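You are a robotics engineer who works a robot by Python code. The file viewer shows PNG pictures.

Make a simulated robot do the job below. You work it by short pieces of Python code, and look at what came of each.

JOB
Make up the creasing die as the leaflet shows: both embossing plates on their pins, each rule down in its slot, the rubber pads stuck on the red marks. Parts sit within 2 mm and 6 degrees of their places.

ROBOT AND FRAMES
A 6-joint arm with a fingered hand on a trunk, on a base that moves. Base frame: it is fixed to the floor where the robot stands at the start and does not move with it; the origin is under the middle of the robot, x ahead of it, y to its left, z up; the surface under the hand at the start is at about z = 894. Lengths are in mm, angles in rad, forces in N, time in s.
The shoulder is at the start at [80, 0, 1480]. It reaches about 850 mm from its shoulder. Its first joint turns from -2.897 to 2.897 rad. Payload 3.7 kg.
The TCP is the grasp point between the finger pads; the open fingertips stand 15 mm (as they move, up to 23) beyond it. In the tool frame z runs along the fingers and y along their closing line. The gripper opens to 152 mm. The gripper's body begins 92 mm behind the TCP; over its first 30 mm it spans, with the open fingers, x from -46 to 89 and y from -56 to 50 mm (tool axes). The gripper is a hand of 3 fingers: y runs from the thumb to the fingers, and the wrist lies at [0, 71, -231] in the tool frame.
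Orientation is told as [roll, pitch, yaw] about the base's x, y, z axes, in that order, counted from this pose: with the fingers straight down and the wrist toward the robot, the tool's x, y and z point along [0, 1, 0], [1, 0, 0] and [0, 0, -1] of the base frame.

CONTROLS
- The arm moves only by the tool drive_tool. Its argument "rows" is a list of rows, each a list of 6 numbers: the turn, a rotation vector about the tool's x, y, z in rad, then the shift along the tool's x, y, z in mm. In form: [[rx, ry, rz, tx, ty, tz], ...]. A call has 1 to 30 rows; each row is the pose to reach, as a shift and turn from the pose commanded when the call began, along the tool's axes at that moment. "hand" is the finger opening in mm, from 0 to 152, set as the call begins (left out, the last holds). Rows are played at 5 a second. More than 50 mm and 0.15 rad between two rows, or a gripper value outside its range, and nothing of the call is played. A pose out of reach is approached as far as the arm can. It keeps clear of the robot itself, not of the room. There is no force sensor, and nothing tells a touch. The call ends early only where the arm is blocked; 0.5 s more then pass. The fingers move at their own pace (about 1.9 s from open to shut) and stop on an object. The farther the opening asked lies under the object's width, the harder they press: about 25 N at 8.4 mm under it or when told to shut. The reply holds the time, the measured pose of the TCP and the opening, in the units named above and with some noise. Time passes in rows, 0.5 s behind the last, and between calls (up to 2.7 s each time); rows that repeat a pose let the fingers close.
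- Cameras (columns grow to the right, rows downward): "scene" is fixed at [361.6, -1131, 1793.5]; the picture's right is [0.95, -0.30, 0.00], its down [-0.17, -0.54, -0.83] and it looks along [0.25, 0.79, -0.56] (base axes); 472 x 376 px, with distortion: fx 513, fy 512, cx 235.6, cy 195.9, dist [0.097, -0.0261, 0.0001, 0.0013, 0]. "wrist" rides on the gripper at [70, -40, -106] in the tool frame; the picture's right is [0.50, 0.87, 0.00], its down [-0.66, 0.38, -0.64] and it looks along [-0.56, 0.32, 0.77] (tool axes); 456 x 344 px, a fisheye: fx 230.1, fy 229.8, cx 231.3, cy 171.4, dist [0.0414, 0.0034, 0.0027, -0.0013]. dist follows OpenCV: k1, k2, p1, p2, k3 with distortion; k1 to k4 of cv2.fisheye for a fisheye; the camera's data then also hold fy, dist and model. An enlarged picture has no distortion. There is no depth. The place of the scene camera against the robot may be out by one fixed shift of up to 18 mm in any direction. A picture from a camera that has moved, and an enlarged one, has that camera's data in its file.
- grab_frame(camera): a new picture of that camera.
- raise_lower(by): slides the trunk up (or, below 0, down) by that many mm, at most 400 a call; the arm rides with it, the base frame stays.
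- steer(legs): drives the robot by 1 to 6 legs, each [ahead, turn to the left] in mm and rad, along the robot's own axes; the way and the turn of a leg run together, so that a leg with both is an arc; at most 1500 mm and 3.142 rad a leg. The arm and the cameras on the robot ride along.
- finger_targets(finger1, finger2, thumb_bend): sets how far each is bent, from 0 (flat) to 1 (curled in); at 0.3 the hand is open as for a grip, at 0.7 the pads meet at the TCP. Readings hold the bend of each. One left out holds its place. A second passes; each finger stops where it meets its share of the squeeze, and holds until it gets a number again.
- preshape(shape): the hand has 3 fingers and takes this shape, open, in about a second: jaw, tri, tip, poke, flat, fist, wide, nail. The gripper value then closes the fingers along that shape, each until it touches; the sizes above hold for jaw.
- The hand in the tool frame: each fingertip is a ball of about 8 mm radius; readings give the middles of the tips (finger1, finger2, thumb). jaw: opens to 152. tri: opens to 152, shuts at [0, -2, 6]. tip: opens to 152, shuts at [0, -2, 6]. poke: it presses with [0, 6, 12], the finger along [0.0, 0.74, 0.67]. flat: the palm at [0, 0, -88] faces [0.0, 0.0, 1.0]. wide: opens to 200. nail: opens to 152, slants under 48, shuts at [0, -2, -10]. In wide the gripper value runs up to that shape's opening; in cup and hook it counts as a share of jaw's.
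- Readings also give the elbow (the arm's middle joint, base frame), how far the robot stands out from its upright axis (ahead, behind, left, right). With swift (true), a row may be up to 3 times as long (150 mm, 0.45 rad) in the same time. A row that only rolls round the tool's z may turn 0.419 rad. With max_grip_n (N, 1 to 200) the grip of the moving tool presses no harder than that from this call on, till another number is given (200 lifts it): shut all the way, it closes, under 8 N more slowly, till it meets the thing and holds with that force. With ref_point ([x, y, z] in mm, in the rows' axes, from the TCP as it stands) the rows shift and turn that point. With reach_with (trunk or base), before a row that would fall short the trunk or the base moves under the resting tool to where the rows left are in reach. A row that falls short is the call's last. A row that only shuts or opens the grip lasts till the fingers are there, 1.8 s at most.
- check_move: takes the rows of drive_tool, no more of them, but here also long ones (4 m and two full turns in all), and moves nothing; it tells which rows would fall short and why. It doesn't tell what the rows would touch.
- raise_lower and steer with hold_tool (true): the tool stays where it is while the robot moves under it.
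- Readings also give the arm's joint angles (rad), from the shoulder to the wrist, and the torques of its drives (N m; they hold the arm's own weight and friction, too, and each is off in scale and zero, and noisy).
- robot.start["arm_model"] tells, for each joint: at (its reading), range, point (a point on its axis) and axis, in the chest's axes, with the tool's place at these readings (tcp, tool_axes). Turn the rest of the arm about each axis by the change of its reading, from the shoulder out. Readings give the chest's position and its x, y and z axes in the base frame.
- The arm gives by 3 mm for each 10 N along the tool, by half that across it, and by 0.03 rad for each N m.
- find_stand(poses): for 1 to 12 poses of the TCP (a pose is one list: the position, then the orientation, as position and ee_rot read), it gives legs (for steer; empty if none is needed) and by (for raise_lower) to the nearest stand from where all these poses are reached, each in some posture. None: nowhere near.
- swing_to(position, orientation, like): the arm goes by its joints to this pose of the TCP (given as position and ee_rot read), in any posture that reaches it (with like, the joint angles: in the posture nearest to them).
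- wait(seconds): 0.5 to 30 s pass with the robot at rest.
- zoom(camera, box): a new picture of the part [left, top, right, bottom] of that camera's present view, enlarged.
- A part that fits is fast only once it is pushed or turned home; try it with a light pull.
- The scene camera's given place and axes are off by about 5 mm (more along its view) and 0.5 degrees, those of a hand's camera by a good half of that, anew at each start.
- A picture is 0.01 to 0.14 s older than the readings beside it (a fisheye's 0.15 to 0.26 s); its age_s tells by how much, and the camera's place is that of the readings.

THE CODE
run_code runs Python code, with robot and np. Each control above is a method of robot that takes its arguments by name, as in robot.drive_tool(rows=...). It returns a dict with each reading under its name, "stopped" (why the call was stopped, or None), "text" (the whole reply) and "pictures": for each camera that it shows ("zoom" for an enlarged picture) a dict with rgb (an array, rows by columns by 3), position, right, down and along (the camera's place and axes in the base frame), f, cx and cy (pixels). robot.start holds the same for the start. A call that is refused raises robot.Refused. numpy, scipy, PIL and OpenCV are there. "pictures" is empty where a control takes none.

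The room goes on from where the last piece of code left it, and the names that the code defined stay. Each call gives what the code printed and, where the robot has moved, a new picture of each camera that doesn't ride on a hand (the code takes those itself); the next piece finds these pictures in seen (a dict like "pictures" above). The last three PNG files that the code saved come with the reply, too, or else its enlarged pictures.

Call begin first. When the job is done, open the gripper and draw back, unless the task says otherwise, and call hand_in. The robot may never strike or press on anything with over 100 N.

Request:
begin()

```text
The code runs in /workdir/runs/start0.
time: 0.0
position: [546.7, 250.5, 1121.6]
ee_rot: [0.001, -0.003, 0.0]
grip_width: 151.8
shape: jaw
bend: [0.3, 0.3, 0.3]
fingertips: [[73.3, 41.9, 6.3], [-72.6, 41.9, 6.0], [0.5, -83.6, 6.3]]
joint angles: [-0.436, 1.34, 0.0, 0.04, 0.304, -2.011, 0.475]
joint torques: [0.28, 23.4, 0.8, 5.66, 0.43, -0.56, -0.1]
elbow: [387.3, 146.6, 1437.2]
trunk travel left (down, up): [-840.0, 0.0]
robot x, y, heading: [-0.0, -0.3, 0.003]
stands out: [676.0, 268.0, 345.0, 304.0]
chest position: [0.2, -0.4, 1479.1]
chest axes: [[1.0, 0.0, 0.0], [0.0, 1.0, -0.0001], [0.0, 0.0001, 1.0]]
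at 0 s; pictures: scene
```

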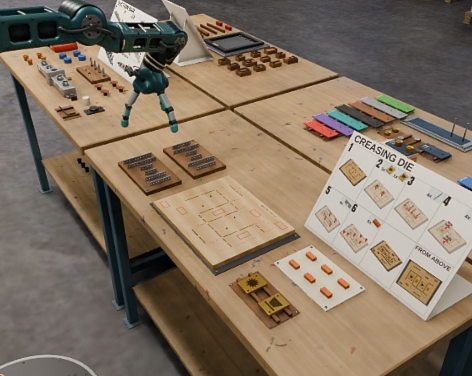

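```python
from PIL import Image
print(robot.start.keys())
print(robot.start['arm_model'])
def save(p,name,scale=1):
    im=Image.fromarray(np.asarray(p['rgb']).astype(np.uint8))
    if scale!=1: im=im.resize((int(im.width*scale),int(im.height*scale)),Image.LANCZOS)
    im.save(name)
r=robot.zoom(camera='scene',box=[300,125,472,325]); z=r['pictures']['zoom']; print(z['rgb'].shape,{k:v for k,v in z.items() if k!='rgb'}); save(z,'a.png',2)
r=robot.zoom(camera='scene',box=[105,130,305,290]); save(r['pictures']['zoom'],'b.png',2)
r=robot.grab_frame(camera='wrist'); save(r['pictures']['wrist'],'c.png',2); print({k:v for k,v in r['pictures']['wrist'].items() if k!='rgb'})
```

```text
dict_keys(['stopped', 'text', 'time', 'position', 'ee_rot', 'grip_width', 'shape', 'bend', 'fingertips', 'joint angles', 'joint torques', 'elbow', 'trunk travel left (down, up)', 'robot x, y, heading', 'stands out', 'chest position', 'chest axes', 'pictures', 'arm_model'])
{'at': [-0.43563, 1.33989, 0.0, 0.03997, 0.30439, -2.0101, 0.4756], 'range': [[-2.86234, 2.86234], [-1.15192, 2.16421], [0.0, 0.0], [0.03491, 2.56563], [-2.86234, 2.86234], [-2.00713, 0.95993], [-3.00197, 3.00197]], 'point': [[79.9, -0.2, 98.3], [79.9, -0.1, 0.1], [170.3, 41.9, -23.4], [388.4, 143.4, -43.9], [456.9, 175.3, -94.2], [615.4, 249.0, -127.9], [570.5, 249.1, -181.6]], 'axis': [[0.0, 0.0001, -1.0], [0.4219, -0.9066, -0.0001], [0.0, 0.0, 0.0], [0.4219, -0.9066, -0.0001], [0.8902, 0.4143, -0.1897], [0.351, -0.8889, -0.2944], [-0.6415, 0.0008, -0.7671]], 'slides': [False, False, False, False, False, False, False], 'tcp': [545.0, 249.2, -358.6], 'tool_axes': [[0.0003, 1.0, 0.0008], [1.0, -0.0003, 0.0017], [0.0017, 0.0008, -1.0]]}
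(376, 472, 3) {'position': array([  361.6, -1131. ,  1793.5]), 'right': array([ 0.9547, -0.2975,  0.    ]), 'down': array([-0.1669, -0.5356, -0.8278]), 'along': array([ 0.2463,  0.7903, -0.561 ]), 'f': 969.5, 'cx': 11.6, 'cy': 133.6, 'age_s': 0.043}
{'position': array([ 505.2,  319.3, 1225.7]), 'right': array([0.8662, 0.4999, 0.0032]), 'down': array([ 0.3804, -0.6634,  0.6444]), 'along': array([ 0.3243, -0.5569, -0.7646]), 'f': 230.1, 'cx': 231.3, 'cy': 171.4, 'fy': 229.8, 'dist': array([ 0.0414,  0.0034,  0.0027, -0.0013]), 'model': 'fisheye', 'age_s': 0.225}
at 0 s; pictures: a.png, b.png, c.png
```

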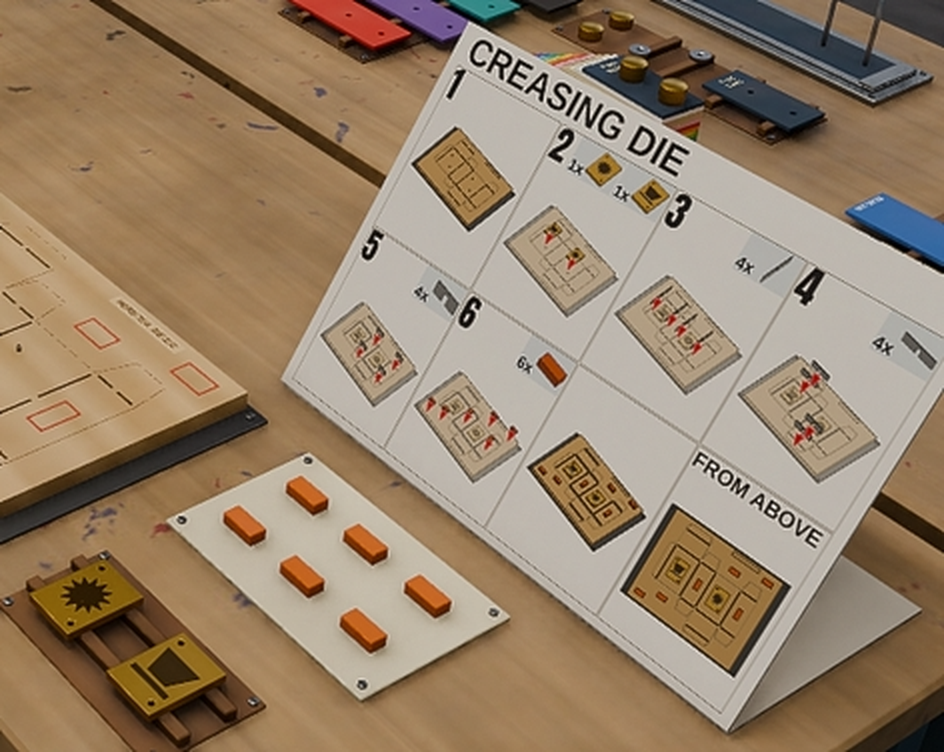

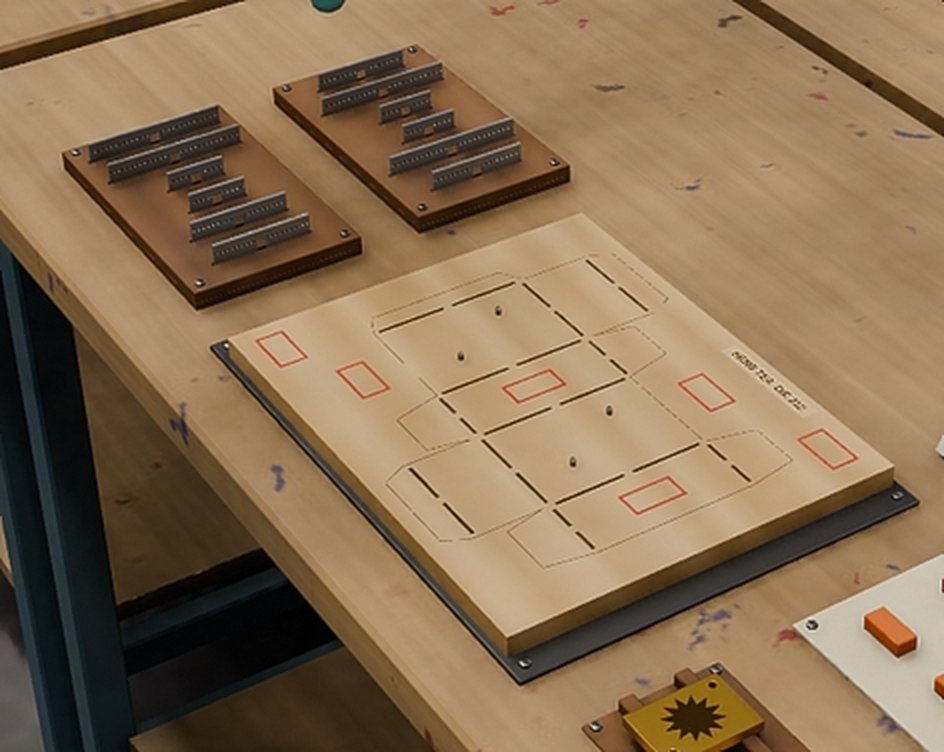

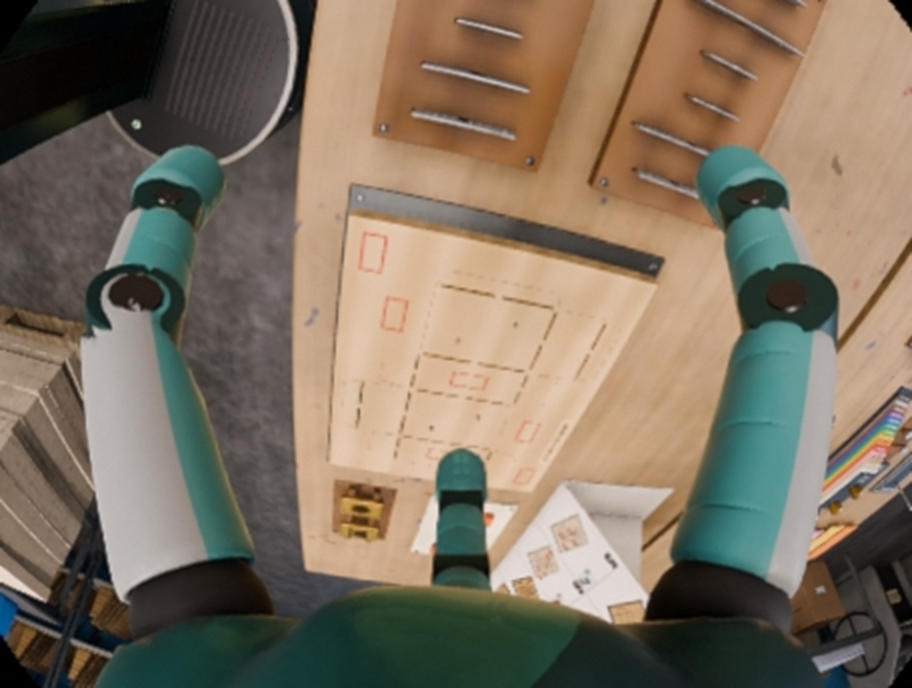

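```python
def zoomS(box,name,scale=2,cam='scene'):
    r=robot.zoom(camera=cam,box=box); z=r['pictures']['zoom']; save(z,name,scale); return z
zoomS([330,145,409,208],'a.png')
zoomS([385,180,464,243],'b.png')
zoomS([385,245,464,308],'c.png')
```

```text
at 0 s; pictures: a.png, b.png, c.png
```

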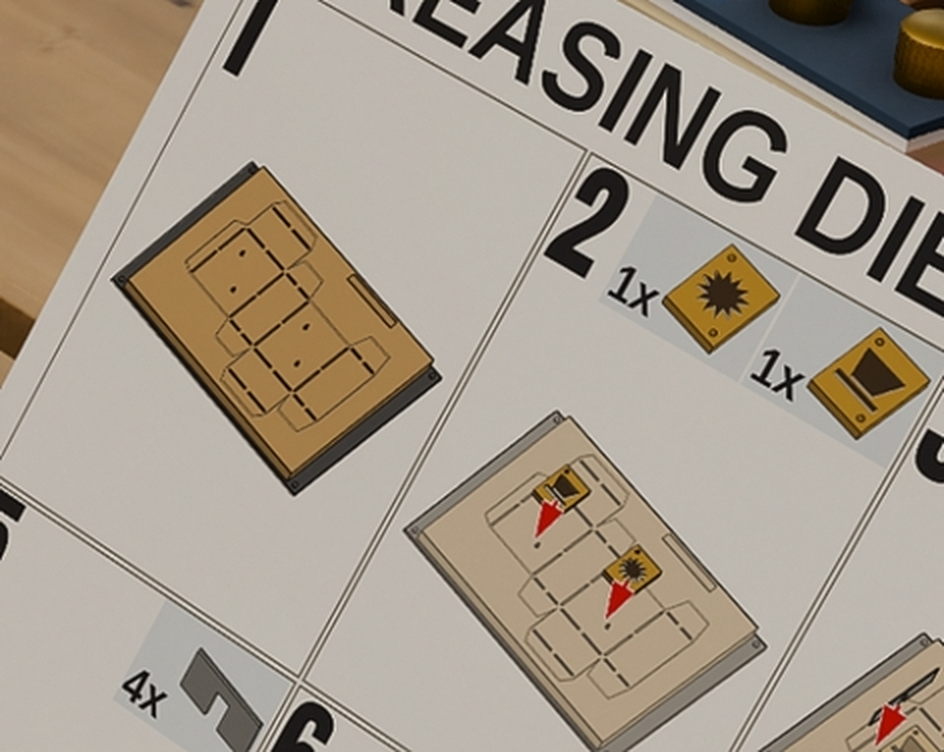

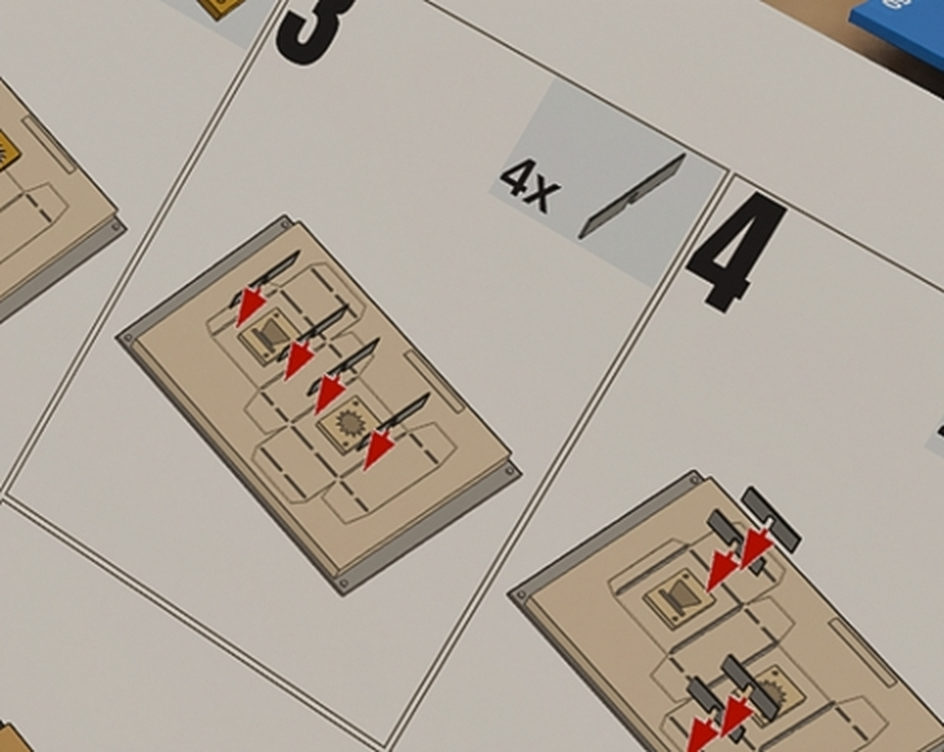

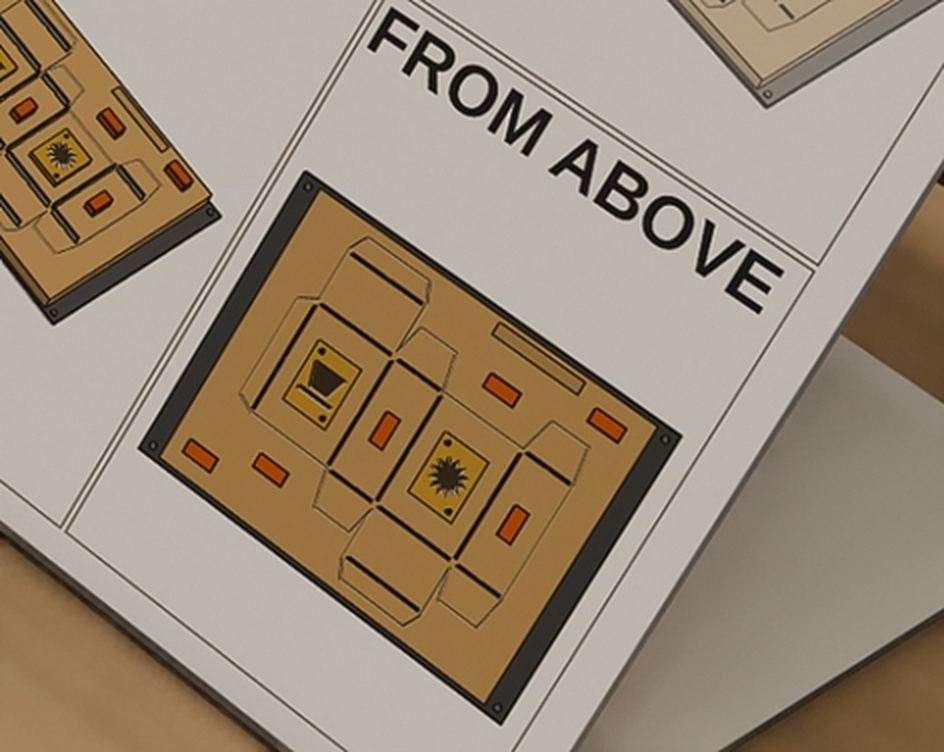

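```python
zoomS([305,190,384,253],'a.png')
zoomS([335,210,414,273],'b.png')
zoomS([225,266,304,329],'c.png')
```

```text
at 0 s; pictures: a.png, b.png, c.png
```

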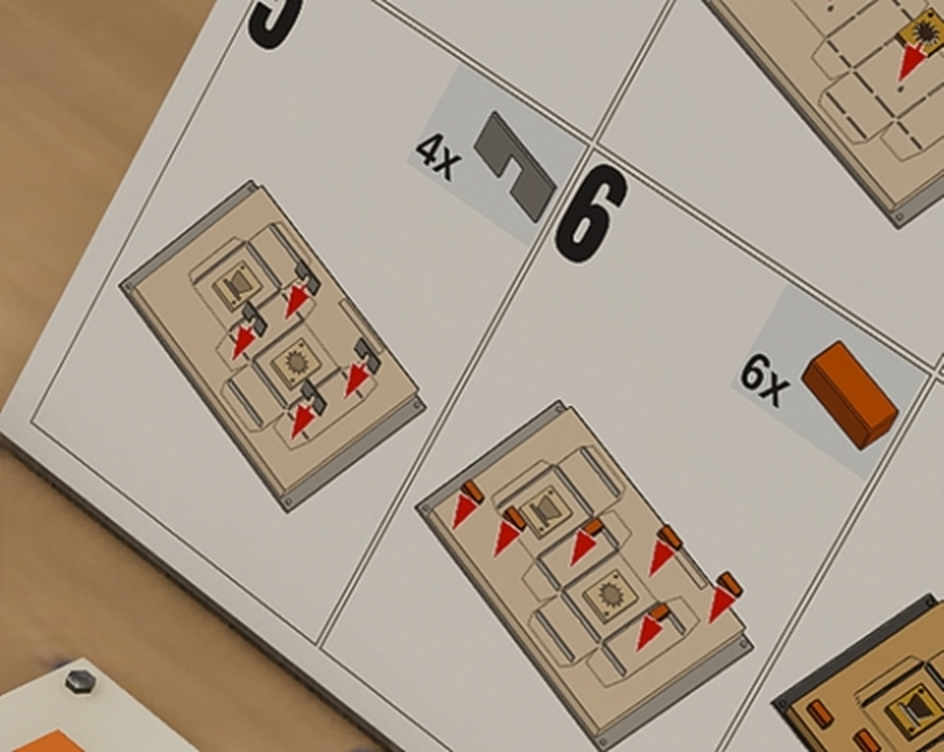

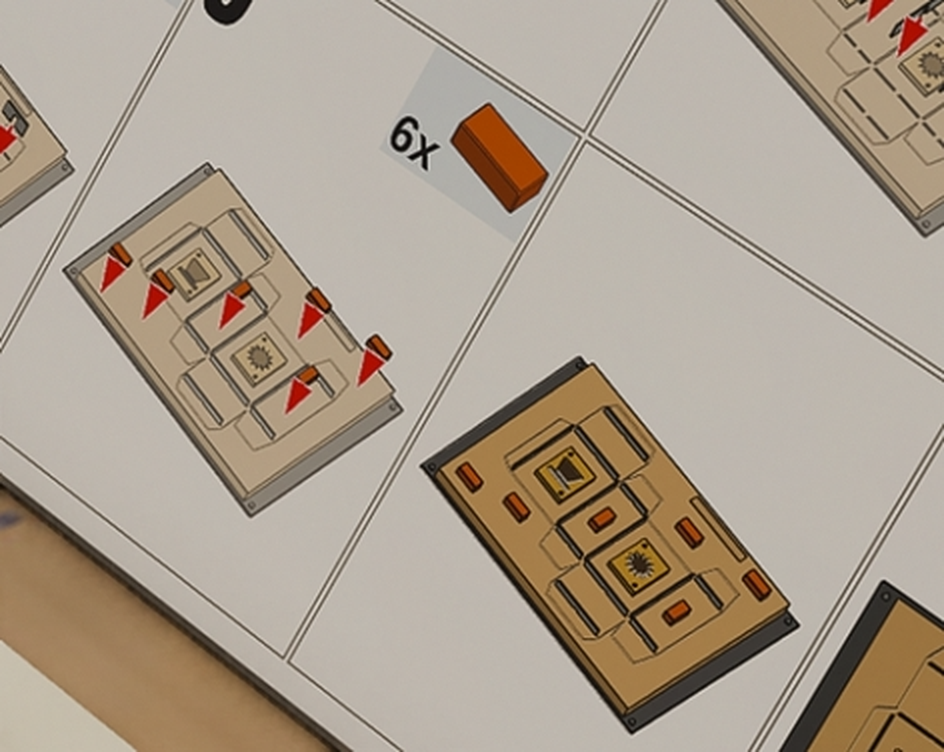

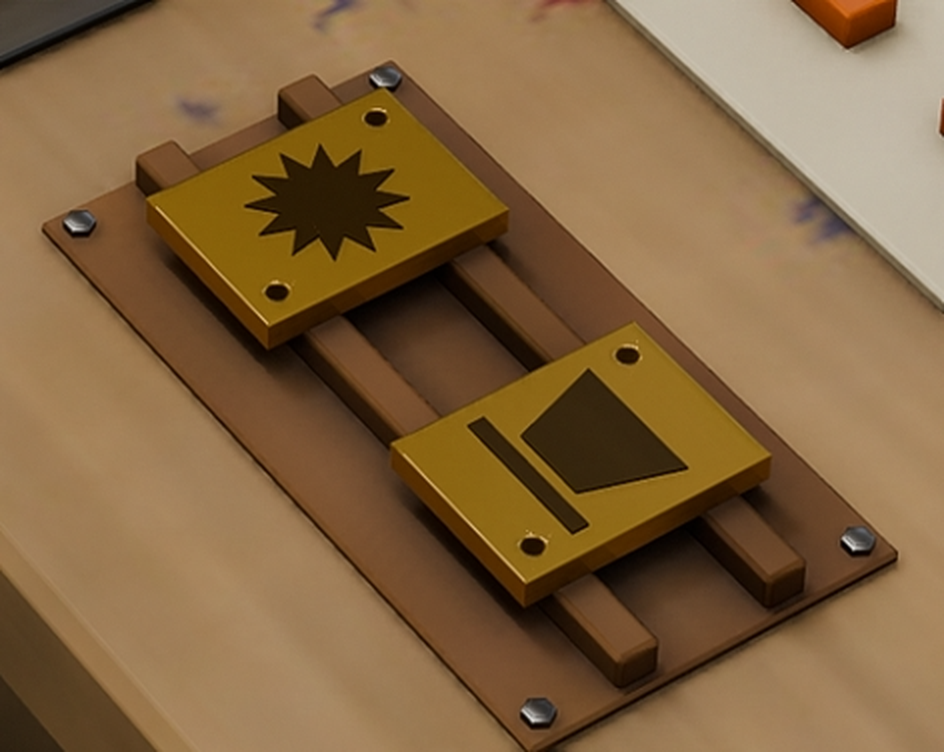

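```python
zL=zoomS([112,143,191,206],'a.png')
zR=zoomS([157,132,236,195],'b.png')
zB=zoomS([175,180,254,243],'c.png')
```

```text
at 0 s; pictures: a.png, b.png, c.png
```

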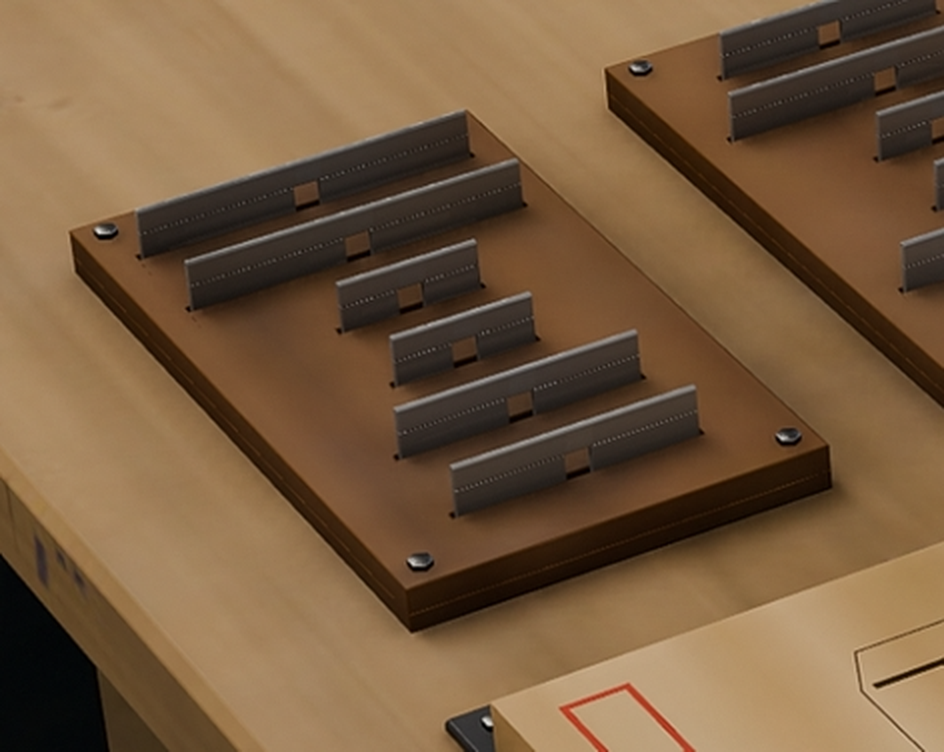

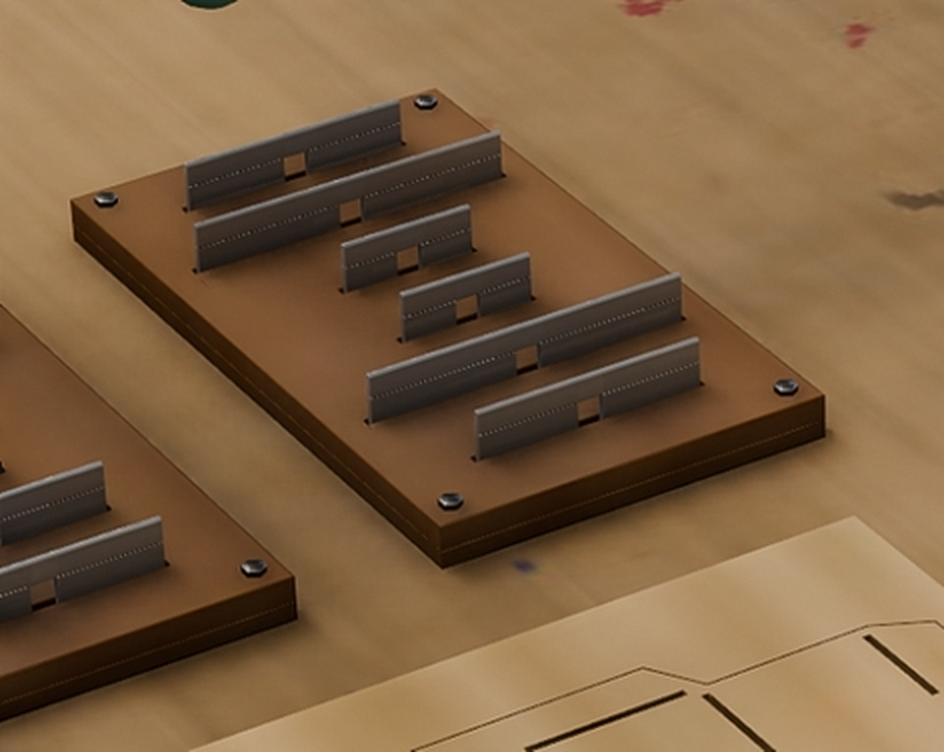

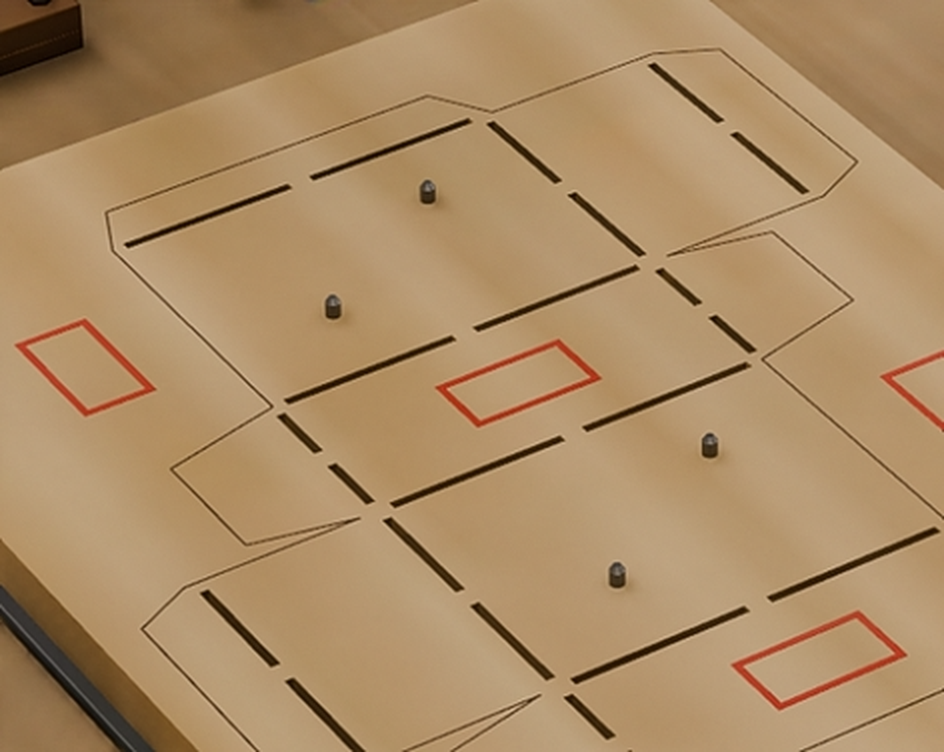

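```python
import cv2, pickle, time
from scipy.spatial.transform import Rotation as Rot
from scipy.optimize import least_squares
np.set_printoptions(precision=2,suppress=True,linewidth=160)
R0=np.array([[0,1,0],[1,0,0],[0,0,-1.]]).T
def eul2R(e): return Rot.from_euler('xyz',e).as_matrix()@R0
def R2eul(R): return Rot.from_matrix(R@R0.T).as_euler('xyz')
def camR(p): return np.array([p['right'],p['down'],p['along']]).T
def ray(p,uv):
    uv=np.atleast_2d(np.array(uv,float))
    fx=p['f']; fy=p.get('fy',fx)
    K=np.array([[fx,0,p['cx']],[0,fy,p['cy']],[0,0,1.]])
    if p.get('model')=='fisheye':
        n=cv2.fisheye.undistortPoints(uv[:,None,:],K,np.array(p['dist'],float))[:,0]
    elif 'dist' in p:
        n=cv2.undistortPoints(uv[:,None,:],K,np.array(p['dist'],float))[:,0]
    else: n=(uv-[p['cx'],p['cy']])/[fx,fy]
    d=np.c_[n,np.ones(len(n))]@camR(p).T
    return d/np.linalg.norm(d,axis=1,keepdims=True)
def onz(p,uv,z):
    d=ray(p,uv); o=np.array(p['position']); t=(z-o[2])/d[:,2]
    return o+d*t[:,None]
def proj(p,X):
    X=np.atleast_2d(np.array(X,float)); c=(X-np.array(p['position']))@camR(p)
    fx=p['f']; fy=p.get('fy',fx)
    if p.get('model')=='fisheye':
        r=np.hypot(c[:,0],c[:,1]); th=np.arctan2(r,c[:,2]); k=p['dist']
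        td=th*(1+k[0]*th**2+k[1]*th**4+k[2]*th**6+k[3]*th**8); s=td/np.maximum(r,1e-9)
        return np.c_[c[:,0]*s*fx+p['cx'],c[:,1]*s*fy+p['cy']]
    n=c[:,:2]/c[:,2:]
    if 'dist' in p:
        k1,k2,p1,p2,k3=p['dist']; r2=(n**2).sum(1); x,y=n.T; g=1+k1*r2+k2*r2**2+k3*r2**3
        n=np.c_[x*g+2*p1*x*y+p2*(r2+2*x*x),y*g+p1*(r2+2*y*y)+2*p2*x*y]
    return n*[fx,fy]+[p['cx'],p['cy']]
def h(*a): return (np.array(a,float)+0.5)/2-0.5
print('rackL corners',onz(zL,h([72,232],[407,592],[830,447]),906))
print('rule base',onz(zL,h([141,257],[470,155],[190,308],[524,205],[341,331],[481,287],[396,385],[535,339],[398,457],[641,377],[455,515],[699,432]),906))
print('rule base R',onz(zR,h([188,209],[402,142],[197,270],[502,176],[345,290],[472,250],[403,340],[531,298],[370,421],[682,318],[478,459],[700,384]),906))
print('slots',onz(zB,h([127,245],[470,121],[287,401],[637,268],[392,504],[748,366],[574,681],[937,530],[489,123],[643,254],[659,269],[754,350]),912))
print('pins',onz(zB,h([333,314],[428,199],[617,582],[710,452]),912))
zP=zoomS([225,266,304,329],'c.png')
print('plates',onz(zP,h([147,200],[386,89],[509,208],[269,329],[391,445],[636,322],[771,452],[526,583]),910))
# vertical sizes
def vert(p,uv0,uv1,z0):
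    P=onz(p,uv0,z0)[0]
    f=lambda t: (proj(p,P+[0,0,t[0]])[0]-np.array(uv1).ravel())
    return least_squares(f,[10.]).x[0]
print('rule h',vert(zL,h([455,515]),h([451,465]),906),'rack h',vert(zL,h([412,632]),h([407,592]),894),'plate t',vert(zP,h([526,606]),h([526,583]),904))
AM=robot.start['arm_model']
def fk(q):
    R=np.eye(3); t=np.zeros(3)
    for i in range(7):
        a=np.array(AM['axis'][i],float)
        if np.linalg.norm(a)<0.1: continue
        a/=np.linalg.norm(a); Ri=Rot.from_rotvec(a*(q[i]-AM['at'][i])).as_matrix(); pt=np.array(AM['point'][i])
        t=t+R@(pt-Ri@pt); R=R@Ri
    return R@np.array(AM['tcp'])+t, R@np.array(AM['tool_axes']).T
for k in range(4):
    r=robot.wait(seconds=0.5); print(r['position'],r['ee_rot'],r['joint angles'],r['chest position'],r['robot x, y, heading'])
```

```text
rackL corners [[429.77 432.91 906.  ]
 [491.54 219.7  906.  ]
 [611.98 256.06 906.  ]]
rule base [[446.84 412.92 906.  ]
 [545.82 443.16 906.  ]
 [456.42 380.62 906.  ]
 [555.78 409.7  906.  ]
 [494.93 355.65 906.  ]
 [536.18 367.74 906.  ]
 [505.03 322.65 906.  ]
 [545.74 335.34 906.  ]
 [499.71 285.78 906.  ]
 [570.05 306.76 906.  ]
 [509.61 252.65 906.  ]
 [579.68 274.08 906.  ]]
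rule base R [[625.36 467.17 906.  ]
 [695.82 489.06 906.  ]
 [620.5  430.16 906.  ]
 [719.64 459.18 906.  ]
 [659.31 405.71 906.  ]
 [700.28 417.78 906.  ]
 [668.84 372.43 906.  ]
 [709.92 385.03 906.  ]
 [649.63 331.01 906.  ]
 [748.78 360.75 906.  ]
 [673.75 301.94 906.  ]
 [743.76 323.08 906.  ]]
slots [[596.94 132.36 912.  ]
 [695.05 161.48 912.  ]
 [619.49  55.06 912.  ]
 [717.45  84.12 912.  ]
 [633.36   7.04 912.  ]
 [731.47  35.49 912.  ]
 [656.11 -70.62 912.  ]
 [754.28 -41.36 912.  ]
 [699.53 159.09 912.  ]
 [720.68  89.61 912.  ]
 [722.62  82.05 912.  ]
 [734.92  41.51 912.  ]]
pins [[639.32  87.44 912.  ]
 [675.17 129.71 912.  ]
 [676.05 -38.04 912.  ]
 [712.02   4.34 912.  ]]
plates [[ 640.53 -249.47  910.  ]
 [ 698.29 -232.7   910.  ]
 [ 710.58 -273.75  910.  ]
 [ 652.78 -291.87  910.  ]
 [ 665.6  -329.01  910.  ]
 [ 723.59 -311.89  910.  ]
 [ 735.93 -352.88  910.  ]
 [ 678.31 -370.6   910.  ]]
rule h 15.7168129045594 rack h 12.614831555466324 plate t 6.300159679225063
[546.7, 250.5, 1121.5] [0.001, -0.003, 0.0] [-0.435, 1.34, 0.0, 0.04, 0.304, -2.011, 0.476] [0.2, -0.4, 1479.1] [-0.0, -0.3, 0.003]
[546.7, 250.5, 1121.5] [0.001, -0.003, 0.0] [-0.436, 1.34, 0.0, 0.04, 0.304, -2.011, 0.475] [0.2, -0.4, 1479.1] [-0.0, -0.3, 0.003]
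[546.7, 250.5, 1121.5] [0.001, -0.003, 0.0] [-0.436, 1.34, 0.0, 0.04, 0.304, -2.011, 0.475] [0.2, -0.4, 1479.1] [-0.0, -0.3, 0.003]
[546.8, 250.5, 1121.5] [0.001, -0.003, 0.0] [-0.436, 1.34, 0.0, 0.04, 0.304, -2.011, 0.475] [0.2, -0.4, 1479.1] [-0.0, -0.3, 0.003]
at 2 s; pictures: scene, c.png
```

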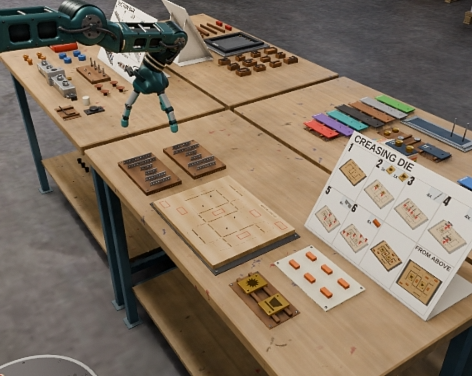

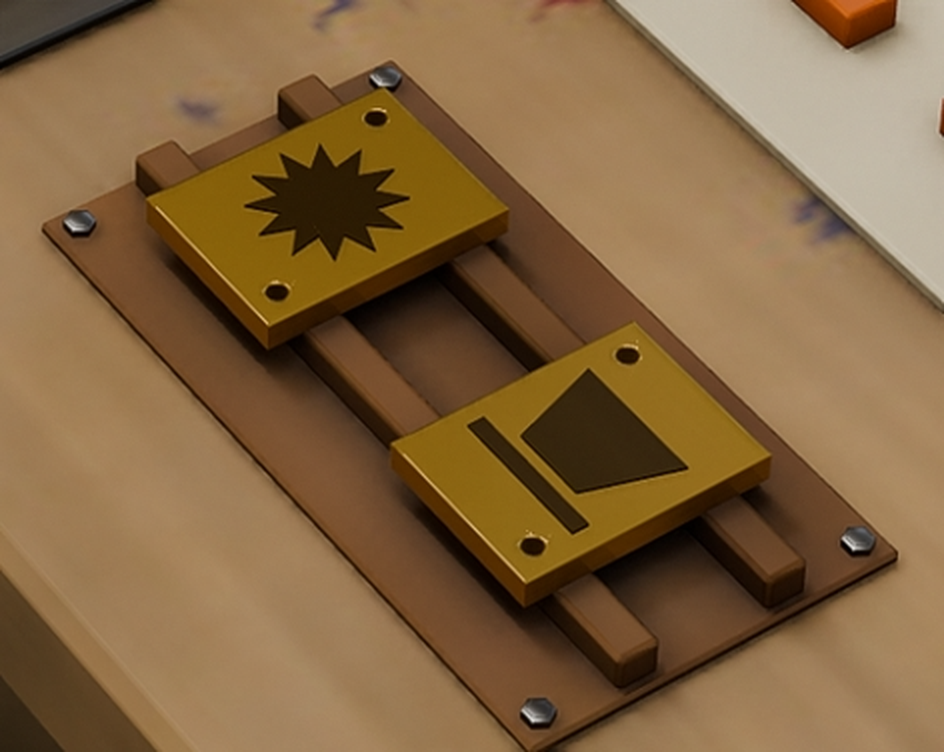

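```python
lo=np.array([a for a,b in AM['range']]); hi=np.array([b for a,b in AM['range']])
idx=[0,1,3,4,5,6]
def ik(P,R,chest,q0=None,n=12):
    sols=[]
    rng=np.random.default_rng(0)
    for k in range(n):
        s=(np.array(q0)[idx] if (k==0 and q0 is not None) else rng.uniform(lo[idx],hi[idx])*np.array([0.3,1,1,1,1,1]))
        s=np.clip(s,lo[idx]+1e-3,hi[idx]-1e-3)
        def f(x):
            q=np.zeros(7); q[idx]=x; p,Rr=fk(q)
            return np.r_[(p+chest-P)/300,Rot.from_matrix(Rr@R.T).as_rotvec()]
        o=least_squares(f,s,bounds=(lo[idx],hi[idx]),max_nfev=40)
        if o.cost<1e-7 and not any(np.abs(o.x-s_).max()<0.02 for s_ in sols): sols.append(o.x)
    return sols
al=np.radians(16.5)
t0=time.time()
for cz in (1479,1300):
  for nm,P in dict(rackL=[495,425,925],rackR=[660,480,925],board=[680,45,925],plate=[700,-340,915],pad=[850,-300,905]).items():
    for dy in (0,90,180,270):
        s=ik(np.array(P),eul2R([0,0,al+np.radians(dy)]),np.array([0,0,cz]),n=6)
        print(cz,nm,dy,*s)
print(time.time()-t0)
```

```text
1479 rackL 0
1479 rackL 90
1479 rackL 180
1479 rackL 270
1479 rackR 0
1479 rackR 90
1479 rackR 180
1479 rackR 270
1479 board 0
1479 board 90
1479 board 180
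1479 board 270
1479 plate 0
1479 plate 90
1479 plate 180
1479 plate 270
1479 pad 0
1479 pad 90
1479 pad 180
1479 pad 270
1300 rackL 0
1300 rackL 90
1300 rackL 180 [-0.86  0.83  1.1  -0.37 -1.33 -2.59]
1300 rackL 270 [-0.69  0.96  0.83  0.64 -1.49  2.02]
1300 rackR 0
1300 rackR 90
1300 rackR 180
1300 rackR 270
1300 board 0
1300 board 90
1300 board 180 [-0.05  0.83  1.1   0.16 -1.25  2.9 ]
1300 board 270
1300 plate 0
1300 plate 90
1300 plate 180
1300 plate 270
1300 pad 0
1300 pad 90
1300 pad 180
1300 pad 270
14.963637828826904
at 2 s; pictures: none, as the robot has not moved
```

```python
AX=np.array(AM['axis'],float)[idx]; AX/=np.linalg.norm(AX,axis=1,keepdims=True); PT=np.array(AM['point'],float)[idx]; AT=np.array(AM['at'])[idx]
TCP0=np.array(AM['tcp'],float); TA=Rot.from_matrix(np.array(AM['tool_axes']).T).as_matrix()
def rodr(a,t):
    K=np.array([[0,-a[2],a[1]],[a[2],0,-a[0]],[-a[1],a[0],0]]); return np.eye(3)+np.sin(t)*K+(1-np.cos(t))*K@K
def fkj(x):
    R=np.eye(3); t=np.zeros(3); A=[];Pn=[]
    for i in range(6):
        A.append(R@AX[i]); Pn.append(R@PT[i]+t)
        Ri=rodr(AX[i],x[i]-AT[i]); t=t+R@(PT[i]-Ri@PT[i]); R=R@Ri
    p=R@TCP0+t; A=np.array(A); Pn=np.array(Pn)
    return p,R@TA,np.vstack([np.cross(A,p-Pn).T/300,A.T]),Pn
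def ik1(P,R,x0):
    x=np.array(x0,float)
    for it in range(30):
        p,Rr,J,_=fkj(x); e=np.r_[(P-p)/300,cv2.Rodrigues(R@Rr.T)[0].ravel()]
        if np.abs(e).max()<1e-4: 
            return x
        d=J.T@np.linalg.solve(J@J.T+1e-3*np.eye(6),e); m=np.abs(d).max()
        x=x+d*min(1,0.6/m)
    return None
def ikm(P,R,base):
    # base=(x,y,heading,chestz)
    Rb=Rot.from_euler('z',base[2]).as_matrix(); Pl=Rb.T@(np.array(P)-[base[0],base[1],base[3]]); Rl=Rb.T@R
    x=ik1(Pl,Rl,[-np.arctan2(Pl[1],Pl[0]-80),1.2,1.0,0,-1.2,0.0+ (np.pi if False else 0)-R2eul(Rl)[2]])
    if x is None: return None,-9
    x=(x+np.pi)%(2*np.pi)-np.pi
    return x,min(np.min(x-lo[idx]),np.min(hi[idx]-x))
pts=dict(rackL=[495,425,925],rackR=[660,480,925],rackR2=[710,312,925],board=[680,45,925],board2=[770,-60,925],plate=[700,-340,915],pad=[850,-300,905])
for base in [(0,0,0,1150),(0,0,0,1050),(130,40,al,1250),(130,40,al,1150)]:
  print(base)
  for nm,P in pts.items():
    print(nm,end=' ')
    for dy in (0,90,180,270):
        x,m=ikm(P,eul2R([0,0,al+np.radians(dy)]),base); print(dy,x,round(m,2),end=' | ')
    print()
zW=robot.grab_frame(camera='wrist')['pictures']['wrist']
print(onz(zW,h([298,200],[296,400],[304,570],[315,10]),894), onz(zW,h([295,60],[230,160]),250))
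```

```text
(0, 0, 0, 1150)
rackL 0 None -9 | 90 None -9 | 180 [-0.86  1.05  1.24 -0.36 -1.67 -2.72] 0.28 | 270 [-0.69  1.14  1.01  0.65 -1.79  2.23] 0.22 | 
rackR 0 None -9 | 90 None -9 | 180 None -9 | 270 None -9 | 
rackR2 0 None -9 | 90 None -9 | 180 None -9 | 270 None -9 | 
board 0 None -9 | 90 [-0.19  1.27  0.7  -0.72 -1.82 -1.91] 0.19 | 180 [-0.05  1.05  1.24  0.15 -1.61  2.96] 0.04 | 270 None -9 | 
board2 0 None -9 | 90 None -9 | 180 None -9 | 270 None -9 | 
plate 0 None -9 | 90 None -9 | 180 None -9 | 270 None -9 | 
pad 0 None -9 | 90 None -9 | 180 None -9 | 270 None -9 | 
(0, 0, 0, 1050)
rackL 0 None -9 | 90 None -9 | 180 [-0.86  1.26  1.17 -0.37 -1.8  -2.77] 0.21 | 270 [-0.69  1.36  0.92  0.67 -1.88  2.31] 0.13 | 
rackR 0 None -9 | 90 None -9 | 180 None -9 | 270 None -9 | 
rackR2 0 None -9 | 90 None -9 | 180 None -9 | 270 None -9 | 
board 0 None -9 | 90 [-0.19  1.51  0.54 -0.74 -1.88 -1.96] 0.13 | 180 [-0.05  1.26  1.17  0.16 -1.75  2.98] 0.02 | 270 None -9 | 
board2 0 None -9 | 90 None -9 | 180 None -9 | 270 None -9 | 
plate 0 None -9 | 90 None -9 | 180 None -9 | 270 None -9 | 
pad 0 None -9 | 90 None -9 | 180 None -9 | 270 None -9 | 
(130, 40, np.float64(0.2879793265790644), 1250)
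rackL 0 [-0.53  0.85  1.26  0.72 -2.62  1.07] -0.61 | 90 [-0.73  0.8   1.36 -0.88 -2.47 -1.47] -0.46 | 180 [-0.71  0.56  1.88 -0.45 -1.84 -2.69] 0.17 | 270 [-0.47  0.6   1.79  0.66 -1.94  2.43] 0.07 | 
rackR 0 None -9 | 90 None -9 | 180 [-0.51  0.96  1.02 -0.33 -1.36 -2.66] 0.34 | 270 [-0.35  1.14  0.62  0.65 -1.5   1.96] 0.51 | 
rackR2 0 None -9 | 90 [-0.29  1.07  0.77 -0.73 -1.97 -1.53] 0.04 | 180 [-0.2   0.76  1.45 -0.13 -1.52 -2.98] 0.02 | 270 [-0.05  0.96  1.02  0.73 -1.85  1.88] 0.15 | 
board 0 [ 0.28  0.91  1.12 -0.42 -2.68 -0.6 ] -0.67 | 90 [ 0.18  0.67  1.64 -0.78 -2.02 -2.21] -0.01 | 180 [ 0.38  0.56  1.88  0.25 -1.77  2.89] 0.11 | 270 [ 0.46  0.79  1.4   0.89 -2.31  1.69] -0.3 | 
board2 0 None -9 | 90 [ 0.39  0.93  1.09 -0.64 -1.68 -2.14] 0.33 | 180 [ 0.57  0.83  1.3   0.35 -1.52  2.67] 0.33 | 270 None -9 | 
plate 0 None -9 | 90 [ 0.9   1.07  0.73 -0.43 -1.25 -2.46] 0.55 | 180 None -9 | 270 None -9 | 
pad 0 None -9 | 90 None -9 | 180 None -9 | 270 None -9 | 
(130, 40, np.float64(0.2879793265790644), 1150)
rackL 0 [-0.53  1.02  1.31  1.08 -2.76  1.47] -0.76 | 90 [-0.73  0.98  1.41 -1.16 -2.59 -1.81] -0.58 | 180 [-0.71  0.78  1.93 -0.5  -2.08 -2.82] -0.08 | 270 [-0.47  0.81  1.84  0.74 -2.14  2.62] -0.13 | 
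rackR 0 None -9 | 90 None -9 | 180 [-0.51  1.11  1.09 -0.32 -1.57 -2.73] 0.27 | 270 [-0.35  1.26  0.74  0.65 -1.69  2.1 ] 0.32 | 
rackR2 0 None -9 | 90 [-0.29  1.21  0.86 -0.81 -2.13 -1.7 ] -0.12 | 180 [-0.2   0.94  1.5  -0.13 -1.75 -3.01] -0.01 | 270 [-0.05  1.11  1.09  0.79 -2.01  2.04] -0.0 | 
board 0 [ 0.28  1.07  1.18 -0.72 -2.87 -0.92] -0.86 | 90 [ 0.18  0.87  1.69 -0.89 -2.19 -2.42] -0.18 | 180 [ 0.38  0.78  1.93  0.27 -2.03  2.97] -0.02 | 270 [ 0.46  0.96  1.45  1.09 -2.44  1.97] -0.43 | 
board2 0 None -9 | 90 [ 0.39  1.09  1.15 -0.67 -1.86 -2.28] 0.15 | 180 [ 0.57  1.    1.36  0.36 -1.73  2.75] 0.26 | 270 None -9 | 
plate 0 None -9 | 90 [ 0.9   1.2   0.85 -0.41 -1.47 -2.55] 0.45 | 180 [ 1.07  1.32  0.55  0.6  -1.51  2.15] 0.5 | 270 None -9 | 
pad 0 None -9 | 90 None -9 | 180 None -9 | 270 None -9 | 
[[ 459.34  140.98  894.  ]
 [ 526.84  -84.96  894.  ]
 [ 666.17 -584.38  894.  ]
 [ 416.7   278.93  894.  ]] [[ 248.1    90.05  250.  ]
 [ 183.98 -181.62  250.  ]]
at 2 s; pictures: none, as the robot has not moved
```

```python
for dy in (270,180,90):
  for cz in (1200,1300,1400):
    print('yaw',dy,'chest',cz,' dv=',list(range(-400,401,100)))
    for du in (350,400,450,500,550,600,650,700):
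        row=[]
        for dv in range(-400,401,100):
            ms=[]
            for z in (915,980):
                x,m=ikm([du,dv,z],eul2R([0,0,np.radians(dy)]),(0,0,0,cz)); ms.append(m)
            m=min(ms); row.append('  .  ' if m<0 else '%5.2f'%m)
        print('   ',du,*row)
```

```text
yaw 270 chest 1200  dv= [-400, -300, -200, -100, 0, 100, 200, 300, 400]
    350   .     .     .     .     .     .     .     .     .  
    400   .     .     .     .     .     .     .     .    0.04
    450   .     .     .     .     .     .     .     .    0.12
    500   .     .     .     .     .     .     .     .    0.22
    550   .     .     .     .     .     .     .    0.10  0.37
    600   .     .     .     .     .     .    0.04  0.25   .  
    650   .     .     .     .     .    0.06  0.22   .     .  
    700   .     .     .     .     .     .     .     .     .  
yaw 270 chest 1300  dv= [-400, -300, -200, -100, 0, 100, 200, 300, 400]
    350   .     .     .     .     .     .     .    0.01  0.20
    400   .     .     .     .     .     .     .    0.05  0.25
    450   .     .     .     .     .     .     .    0.11  0.32
    500   .     .     .     .     .     .    0.01  0.18  0.41
    550   .     .     .     .     .     .    0.09  0.28  0.55
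    600   .     .     .     .     .    0.05  0.20  0.42   .  
    650   .     .     .     .    0.12  0.21  0.38   .     .  
    700   .     .     .     .     .     .     .     .     .  
yaw 270 chest 1400  dv= [-400, -300, -200, -100, 0, 100, 200, 300, 400]
    350   .     .     .     .     .     .    0.14  0.31  0.44
    400   .     .     .     .     .     .    0.15  0.32  0.52
    450   .     .     .     .     .    0.02  0.18  0.36  0.57
    500   .     .     .     .     .    0.08  0.24  0.42  0.66
    550   .     .     .     .    0.03  0.15  0.31  0.51   .  
    600   .     .     .    0.12  0.16  0.27  0.43   .     .  
    650   .     .     .     .     .     .     .     .     .  
    700   .     .     .     .     .     .     .     .     .  
yaw 180 chest 1200  dv= [-400, -300, -200, -100, 0, 100, 200, 300, 400]
    350   .     .     .     .     .     .     .     .     .  
    400   .     .     .     .     .     .     .     .     .  
    450  0.10   .     .     .     .     .     .     .    0.11
    500  0.23  0.06   .     .     .     .     .    0.06  0.23
    550  0.40  0.19  0.07   .     .     .    0.07  0.19  0.40
    600  0.41  0.30  0.13   .     .     .    0.13  0.30  0.40
    650   .    0.34  0.15   .     .     .    0.15  0.34   .  
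    700   .     .    0.18  0.01   .    0.01  0.18   .     .  
yaw 180 chest 1300  dv= [-400, -300, -200, -100, 0, 100, 200, 300, 400]
    350  0.09   .     .     .     .     .     .     .    0.09
    400  0.19  0.07   .     .     .     .     .    0.07  0.19
    450  0.30  0.17  0.09  0.02   .    0.02  0.09  0.17  0.30
    500  0.42  0.28  0.19  0.02   .    0.02  0.19  0.28  0.42
    550  0.59  0.37  0.19  0.02   .    0.02  0.19  0.37  0.59
    600   .    0.38  0.19  0.02   .    0.02  0.19  0.38   .  
    650   .    0.42  0.20  0.02   .    0.02  0.20  0.42   .  
    700   .     .    0.23  0.03   .    0.03  0.23   .     .  
yaw 180 chest 1400  dv= [-400, -300, -200, -100, 0, 100, 200, 300, 400]
    350  0.34  0.26  0.27  0.16   .    0.16  0.27  0.26  0.34
    400  0.43  0.35  0.33  0.14   .    0.14  0.33  0.35  0.43
    450  0.54  0.44  0.32  0.11   .    0.11  0.32  0.44  0.54
    500  0.68  0.49  0.29  0.08   .    0.08  0.29  0.49  0.68
    550   .    0.48  0.27  0.07   .    0.07  0.27  0.48   .  
    600   .    0.49  0.27  0.06   .    0.06  0.27  0.49   .  
    650   .     .    0.28  0.06   .    0.06  0.28   .     .  
    700   .     .     .     .     .     .     .     .     .  
yaw 90 chest 1200  dv= [-400, -300, -200, -100, 0, 100, 200, 300, 400]
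    350   .     .     .     .     .     .     .     .     .  
    400  0.04   .     .     .     .     .     .     .     .  
    450  0.12   .     .     .     .     .     .     .     .  
    500  0.22   .     .     .     .     .     .     .     .  
    550  0.36  0.10   .     .     .     .     .     .     .  
    600   .    0.24  0.04   .     .     .     .     .     .  
    650   .     .    0.22  0.05   .     .     .     .     .  
    700   .     .     .     .     .     .     .     .     .  
yaw 90 chest 1300  dv= [-400, -300, -200, -100, 0, 100, 200, 300, 400]
    350  0.20  0.01   .     .     .     .     .     .     .  
    400  0.25  0.05   .     .     .     .     .     .     .  
    450  0.32  0.11   .     .     .     .     .     .     .  
    500  0.41  0.18  0.01   .     .     .     .     .     .  
    550  0.55  0.28  0.09   .     .     .     .     .     .  
    600   .    0.42  0.20  0.05   .     .     .     .     .  
    650   .     .    0.39  0.21  0.12   .     .     .     .  
    700   .     .     .     .     .     .     .     .     .  
yaw 90 chest 1400  dv= [-400, -300, -200, -100, 0, 100, 200, 300, 400]
    350  0.44  0.30  0.14   .     .     .     .     .     .  
    400  0.52  0.32  0.15   .     .     .     .     .     .  
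    450  0.57  0.36  0.18  0.02   .     .     .     .     .  
    500  0.66  0.42  0.23  0.08   .     .     .     .     .  
    550   .    0.51  0.31  0.15  0.03   .     .     .     .  
    600   .     .    0.43  0.27  0.16  0.12   .     .     .  
    650   .     .     .     .     .     .     .     .     .  
    700   .     .     .     .     .     .     .     .     .
at 2 s; pictures: none, as the robot has not moved
```

```python
Z=[[0,0,0,0,0,0]]
for sh in ('jaw','nail','tip'):
    r=robot.preshape(shape=sh)
    for w in (80,60,40,20,10,0):
        r=robot.drive_tool(rows=Z*4,hand=w); print(sh,w,r['grip_width'],r['bend'],r['fingertips'])
        if w==10: save(robot.grab_frame(camera='wrist')['pictures']['wrist'],{'jaw':'a','nail':'b','tip':'c'}[sh]+'.png',2)
print(r['text'])
```

```text
jaw 80 79.5 [0.49, 0.49, 0.49] [[40.9, 24.5, 5.9], [-41.2, 24.7, 6.2], [0.1, -48.7, 5.7]]
jaw 60 59.5 [0.55, 0.55, 0.54] [[33.3, 19.0, 6.8], [-33.3, 19.1, 6.0], [-0.3, -38.6, 6.2]]
jaw 40 42.0 [0.6, 0.6, 0.59] [[23.8, 14.7, 5.7], [-24.0, 14.4, 6.2], [0.6, -28.0, 6.0]]
jaw 20 19.8 [0.65, 0.65, 0.65] [[16.6, 9.9, 6.0], [-16.2, 9.1, 5.1], [0.3, -17.8, 6.5]]
jaw 10 8.8 [0.67, 0.67, 0.67] [[10.6, 6.6, 7.5], [-10.7, 6.6, 7.0], [-0.4, -14.1, 5.6]]
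jaw 0 0.0 [0.71, 0.71, 0.7] [[5.3, 2.1, 5.8], [-4.2, 2.9, 5.9], [-0.2, -5.4, 5.3]]
nail 80 79.6 [0.49, 0.49, 0.49] [[41.2, 24.0, 5.6], [-41.7, 24.3, 5.7], [0.3, -48.1, 6.0]]
nail 60 60.6 [0.56, 0.56, 0.46] [[33.0, 19.2, -2.0], [-33.1, 19.2, -2.1], [-0.2, -37.7, -2.3]]
nail 40 40.5 [0.64, 0.64, 0.51] [[23.9, 13.8, -9.9], [-24.1, 15.2, -9.9], [0.6, -27.9, -10.0]]
nail 20 20.6 [0.71, 0.71, 0.57] [[15.7, 8.6, -10.3], [-16.0, 8.7, -10.5], [0.0, -19.2, -9.7]]
nail 10 10.8 [0.73, 0.73, 0.59] [[11.7, 7.0, -10.6], [-11.8, 7.2, -10.1], [-0.4, -13.9, -9.3]]
nail 0 0.2 [0.76, 0.76, 0.89] [[6.2, 3.9, -9.2], [-5.9, 2.9, -9.6], [-0.2, -6.4, -11.5]]
tip 80 79.4 [0.49, 0.49, 0.49] [[42.1, 23.7, 5.5], [-42.3, 23.1, 5.6], [-0.1, -48.3, 5.3]]
tip 60 59.5 [0.54, 0.54, 0.54] [[33.7, 19.1, 6.6], [-32.8, 20.1, 5.6], [-0.8, -37.6, 6.6]]
tip 40 41.1 [0.59, 0.6, 0.59] [[25.4, 14.1, 5.3], [-24.4, 13.5, 5.8], [0.4, -28.1, 6.1]]
tip 20 18.8 [0.65, 0.65, 0.65] [[17.0, 8.9, 5.8], [-16.4, 9.4, 5.5], [-0.5, -17.9, 5.5]]
tip 10 8.9 [0.68, 0.68, 0.68] [[10.4, 6.2, 5.8], [-11.0, 7.5, 6.3], [0.1, -13.0, 5.4]]
tip 0 0.1 [0.71, 0.71, 0.7] [[5.5, 3.6, 5.9], [-6.5, 2.7, 6.2], [0.4, -6.9, 5.9]]
time: 36.9
position: [546.8, 250.5, 1121.5]
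ee_rot: [0.001, -0.003, 0.0]
grip_width: 0.1
shape: tip
bend: [0.71, 0.71, 0.7]
fingertips: [[5.5, 3.6, 5.9], [-6.5, 2.7, 6.2], [0.4, -6.9, 5.9]]
joint angles: [-0.436, 1.34, 0.0, 0.04, 0.304, -2.011, 0.475]
joint torques: [0.2, 23.64, 1.3, 5.43, 0.45, -0.56, -0.01]
elbow: [385.9, 142.8, 1435.7]
joints allow a turn about the tool's z of: [0.0, 0.0]
trunk travel left (down, up): [-840.0, 0.0]
robot x, y, heading: [-0.0, -0.3, 0.003]
stands out: [676.0, 268.0, 345.0, 304.0]
chest position: [0.2, -0.4, 1479.1]
chest axes: [[1.0, 0.0, -0.0001], [0.0, 1.0, -0.0001], [0.0001, 0.0001, 1.0]]
at 37 s; pictures: scene, a.png, b.png, c.png
```

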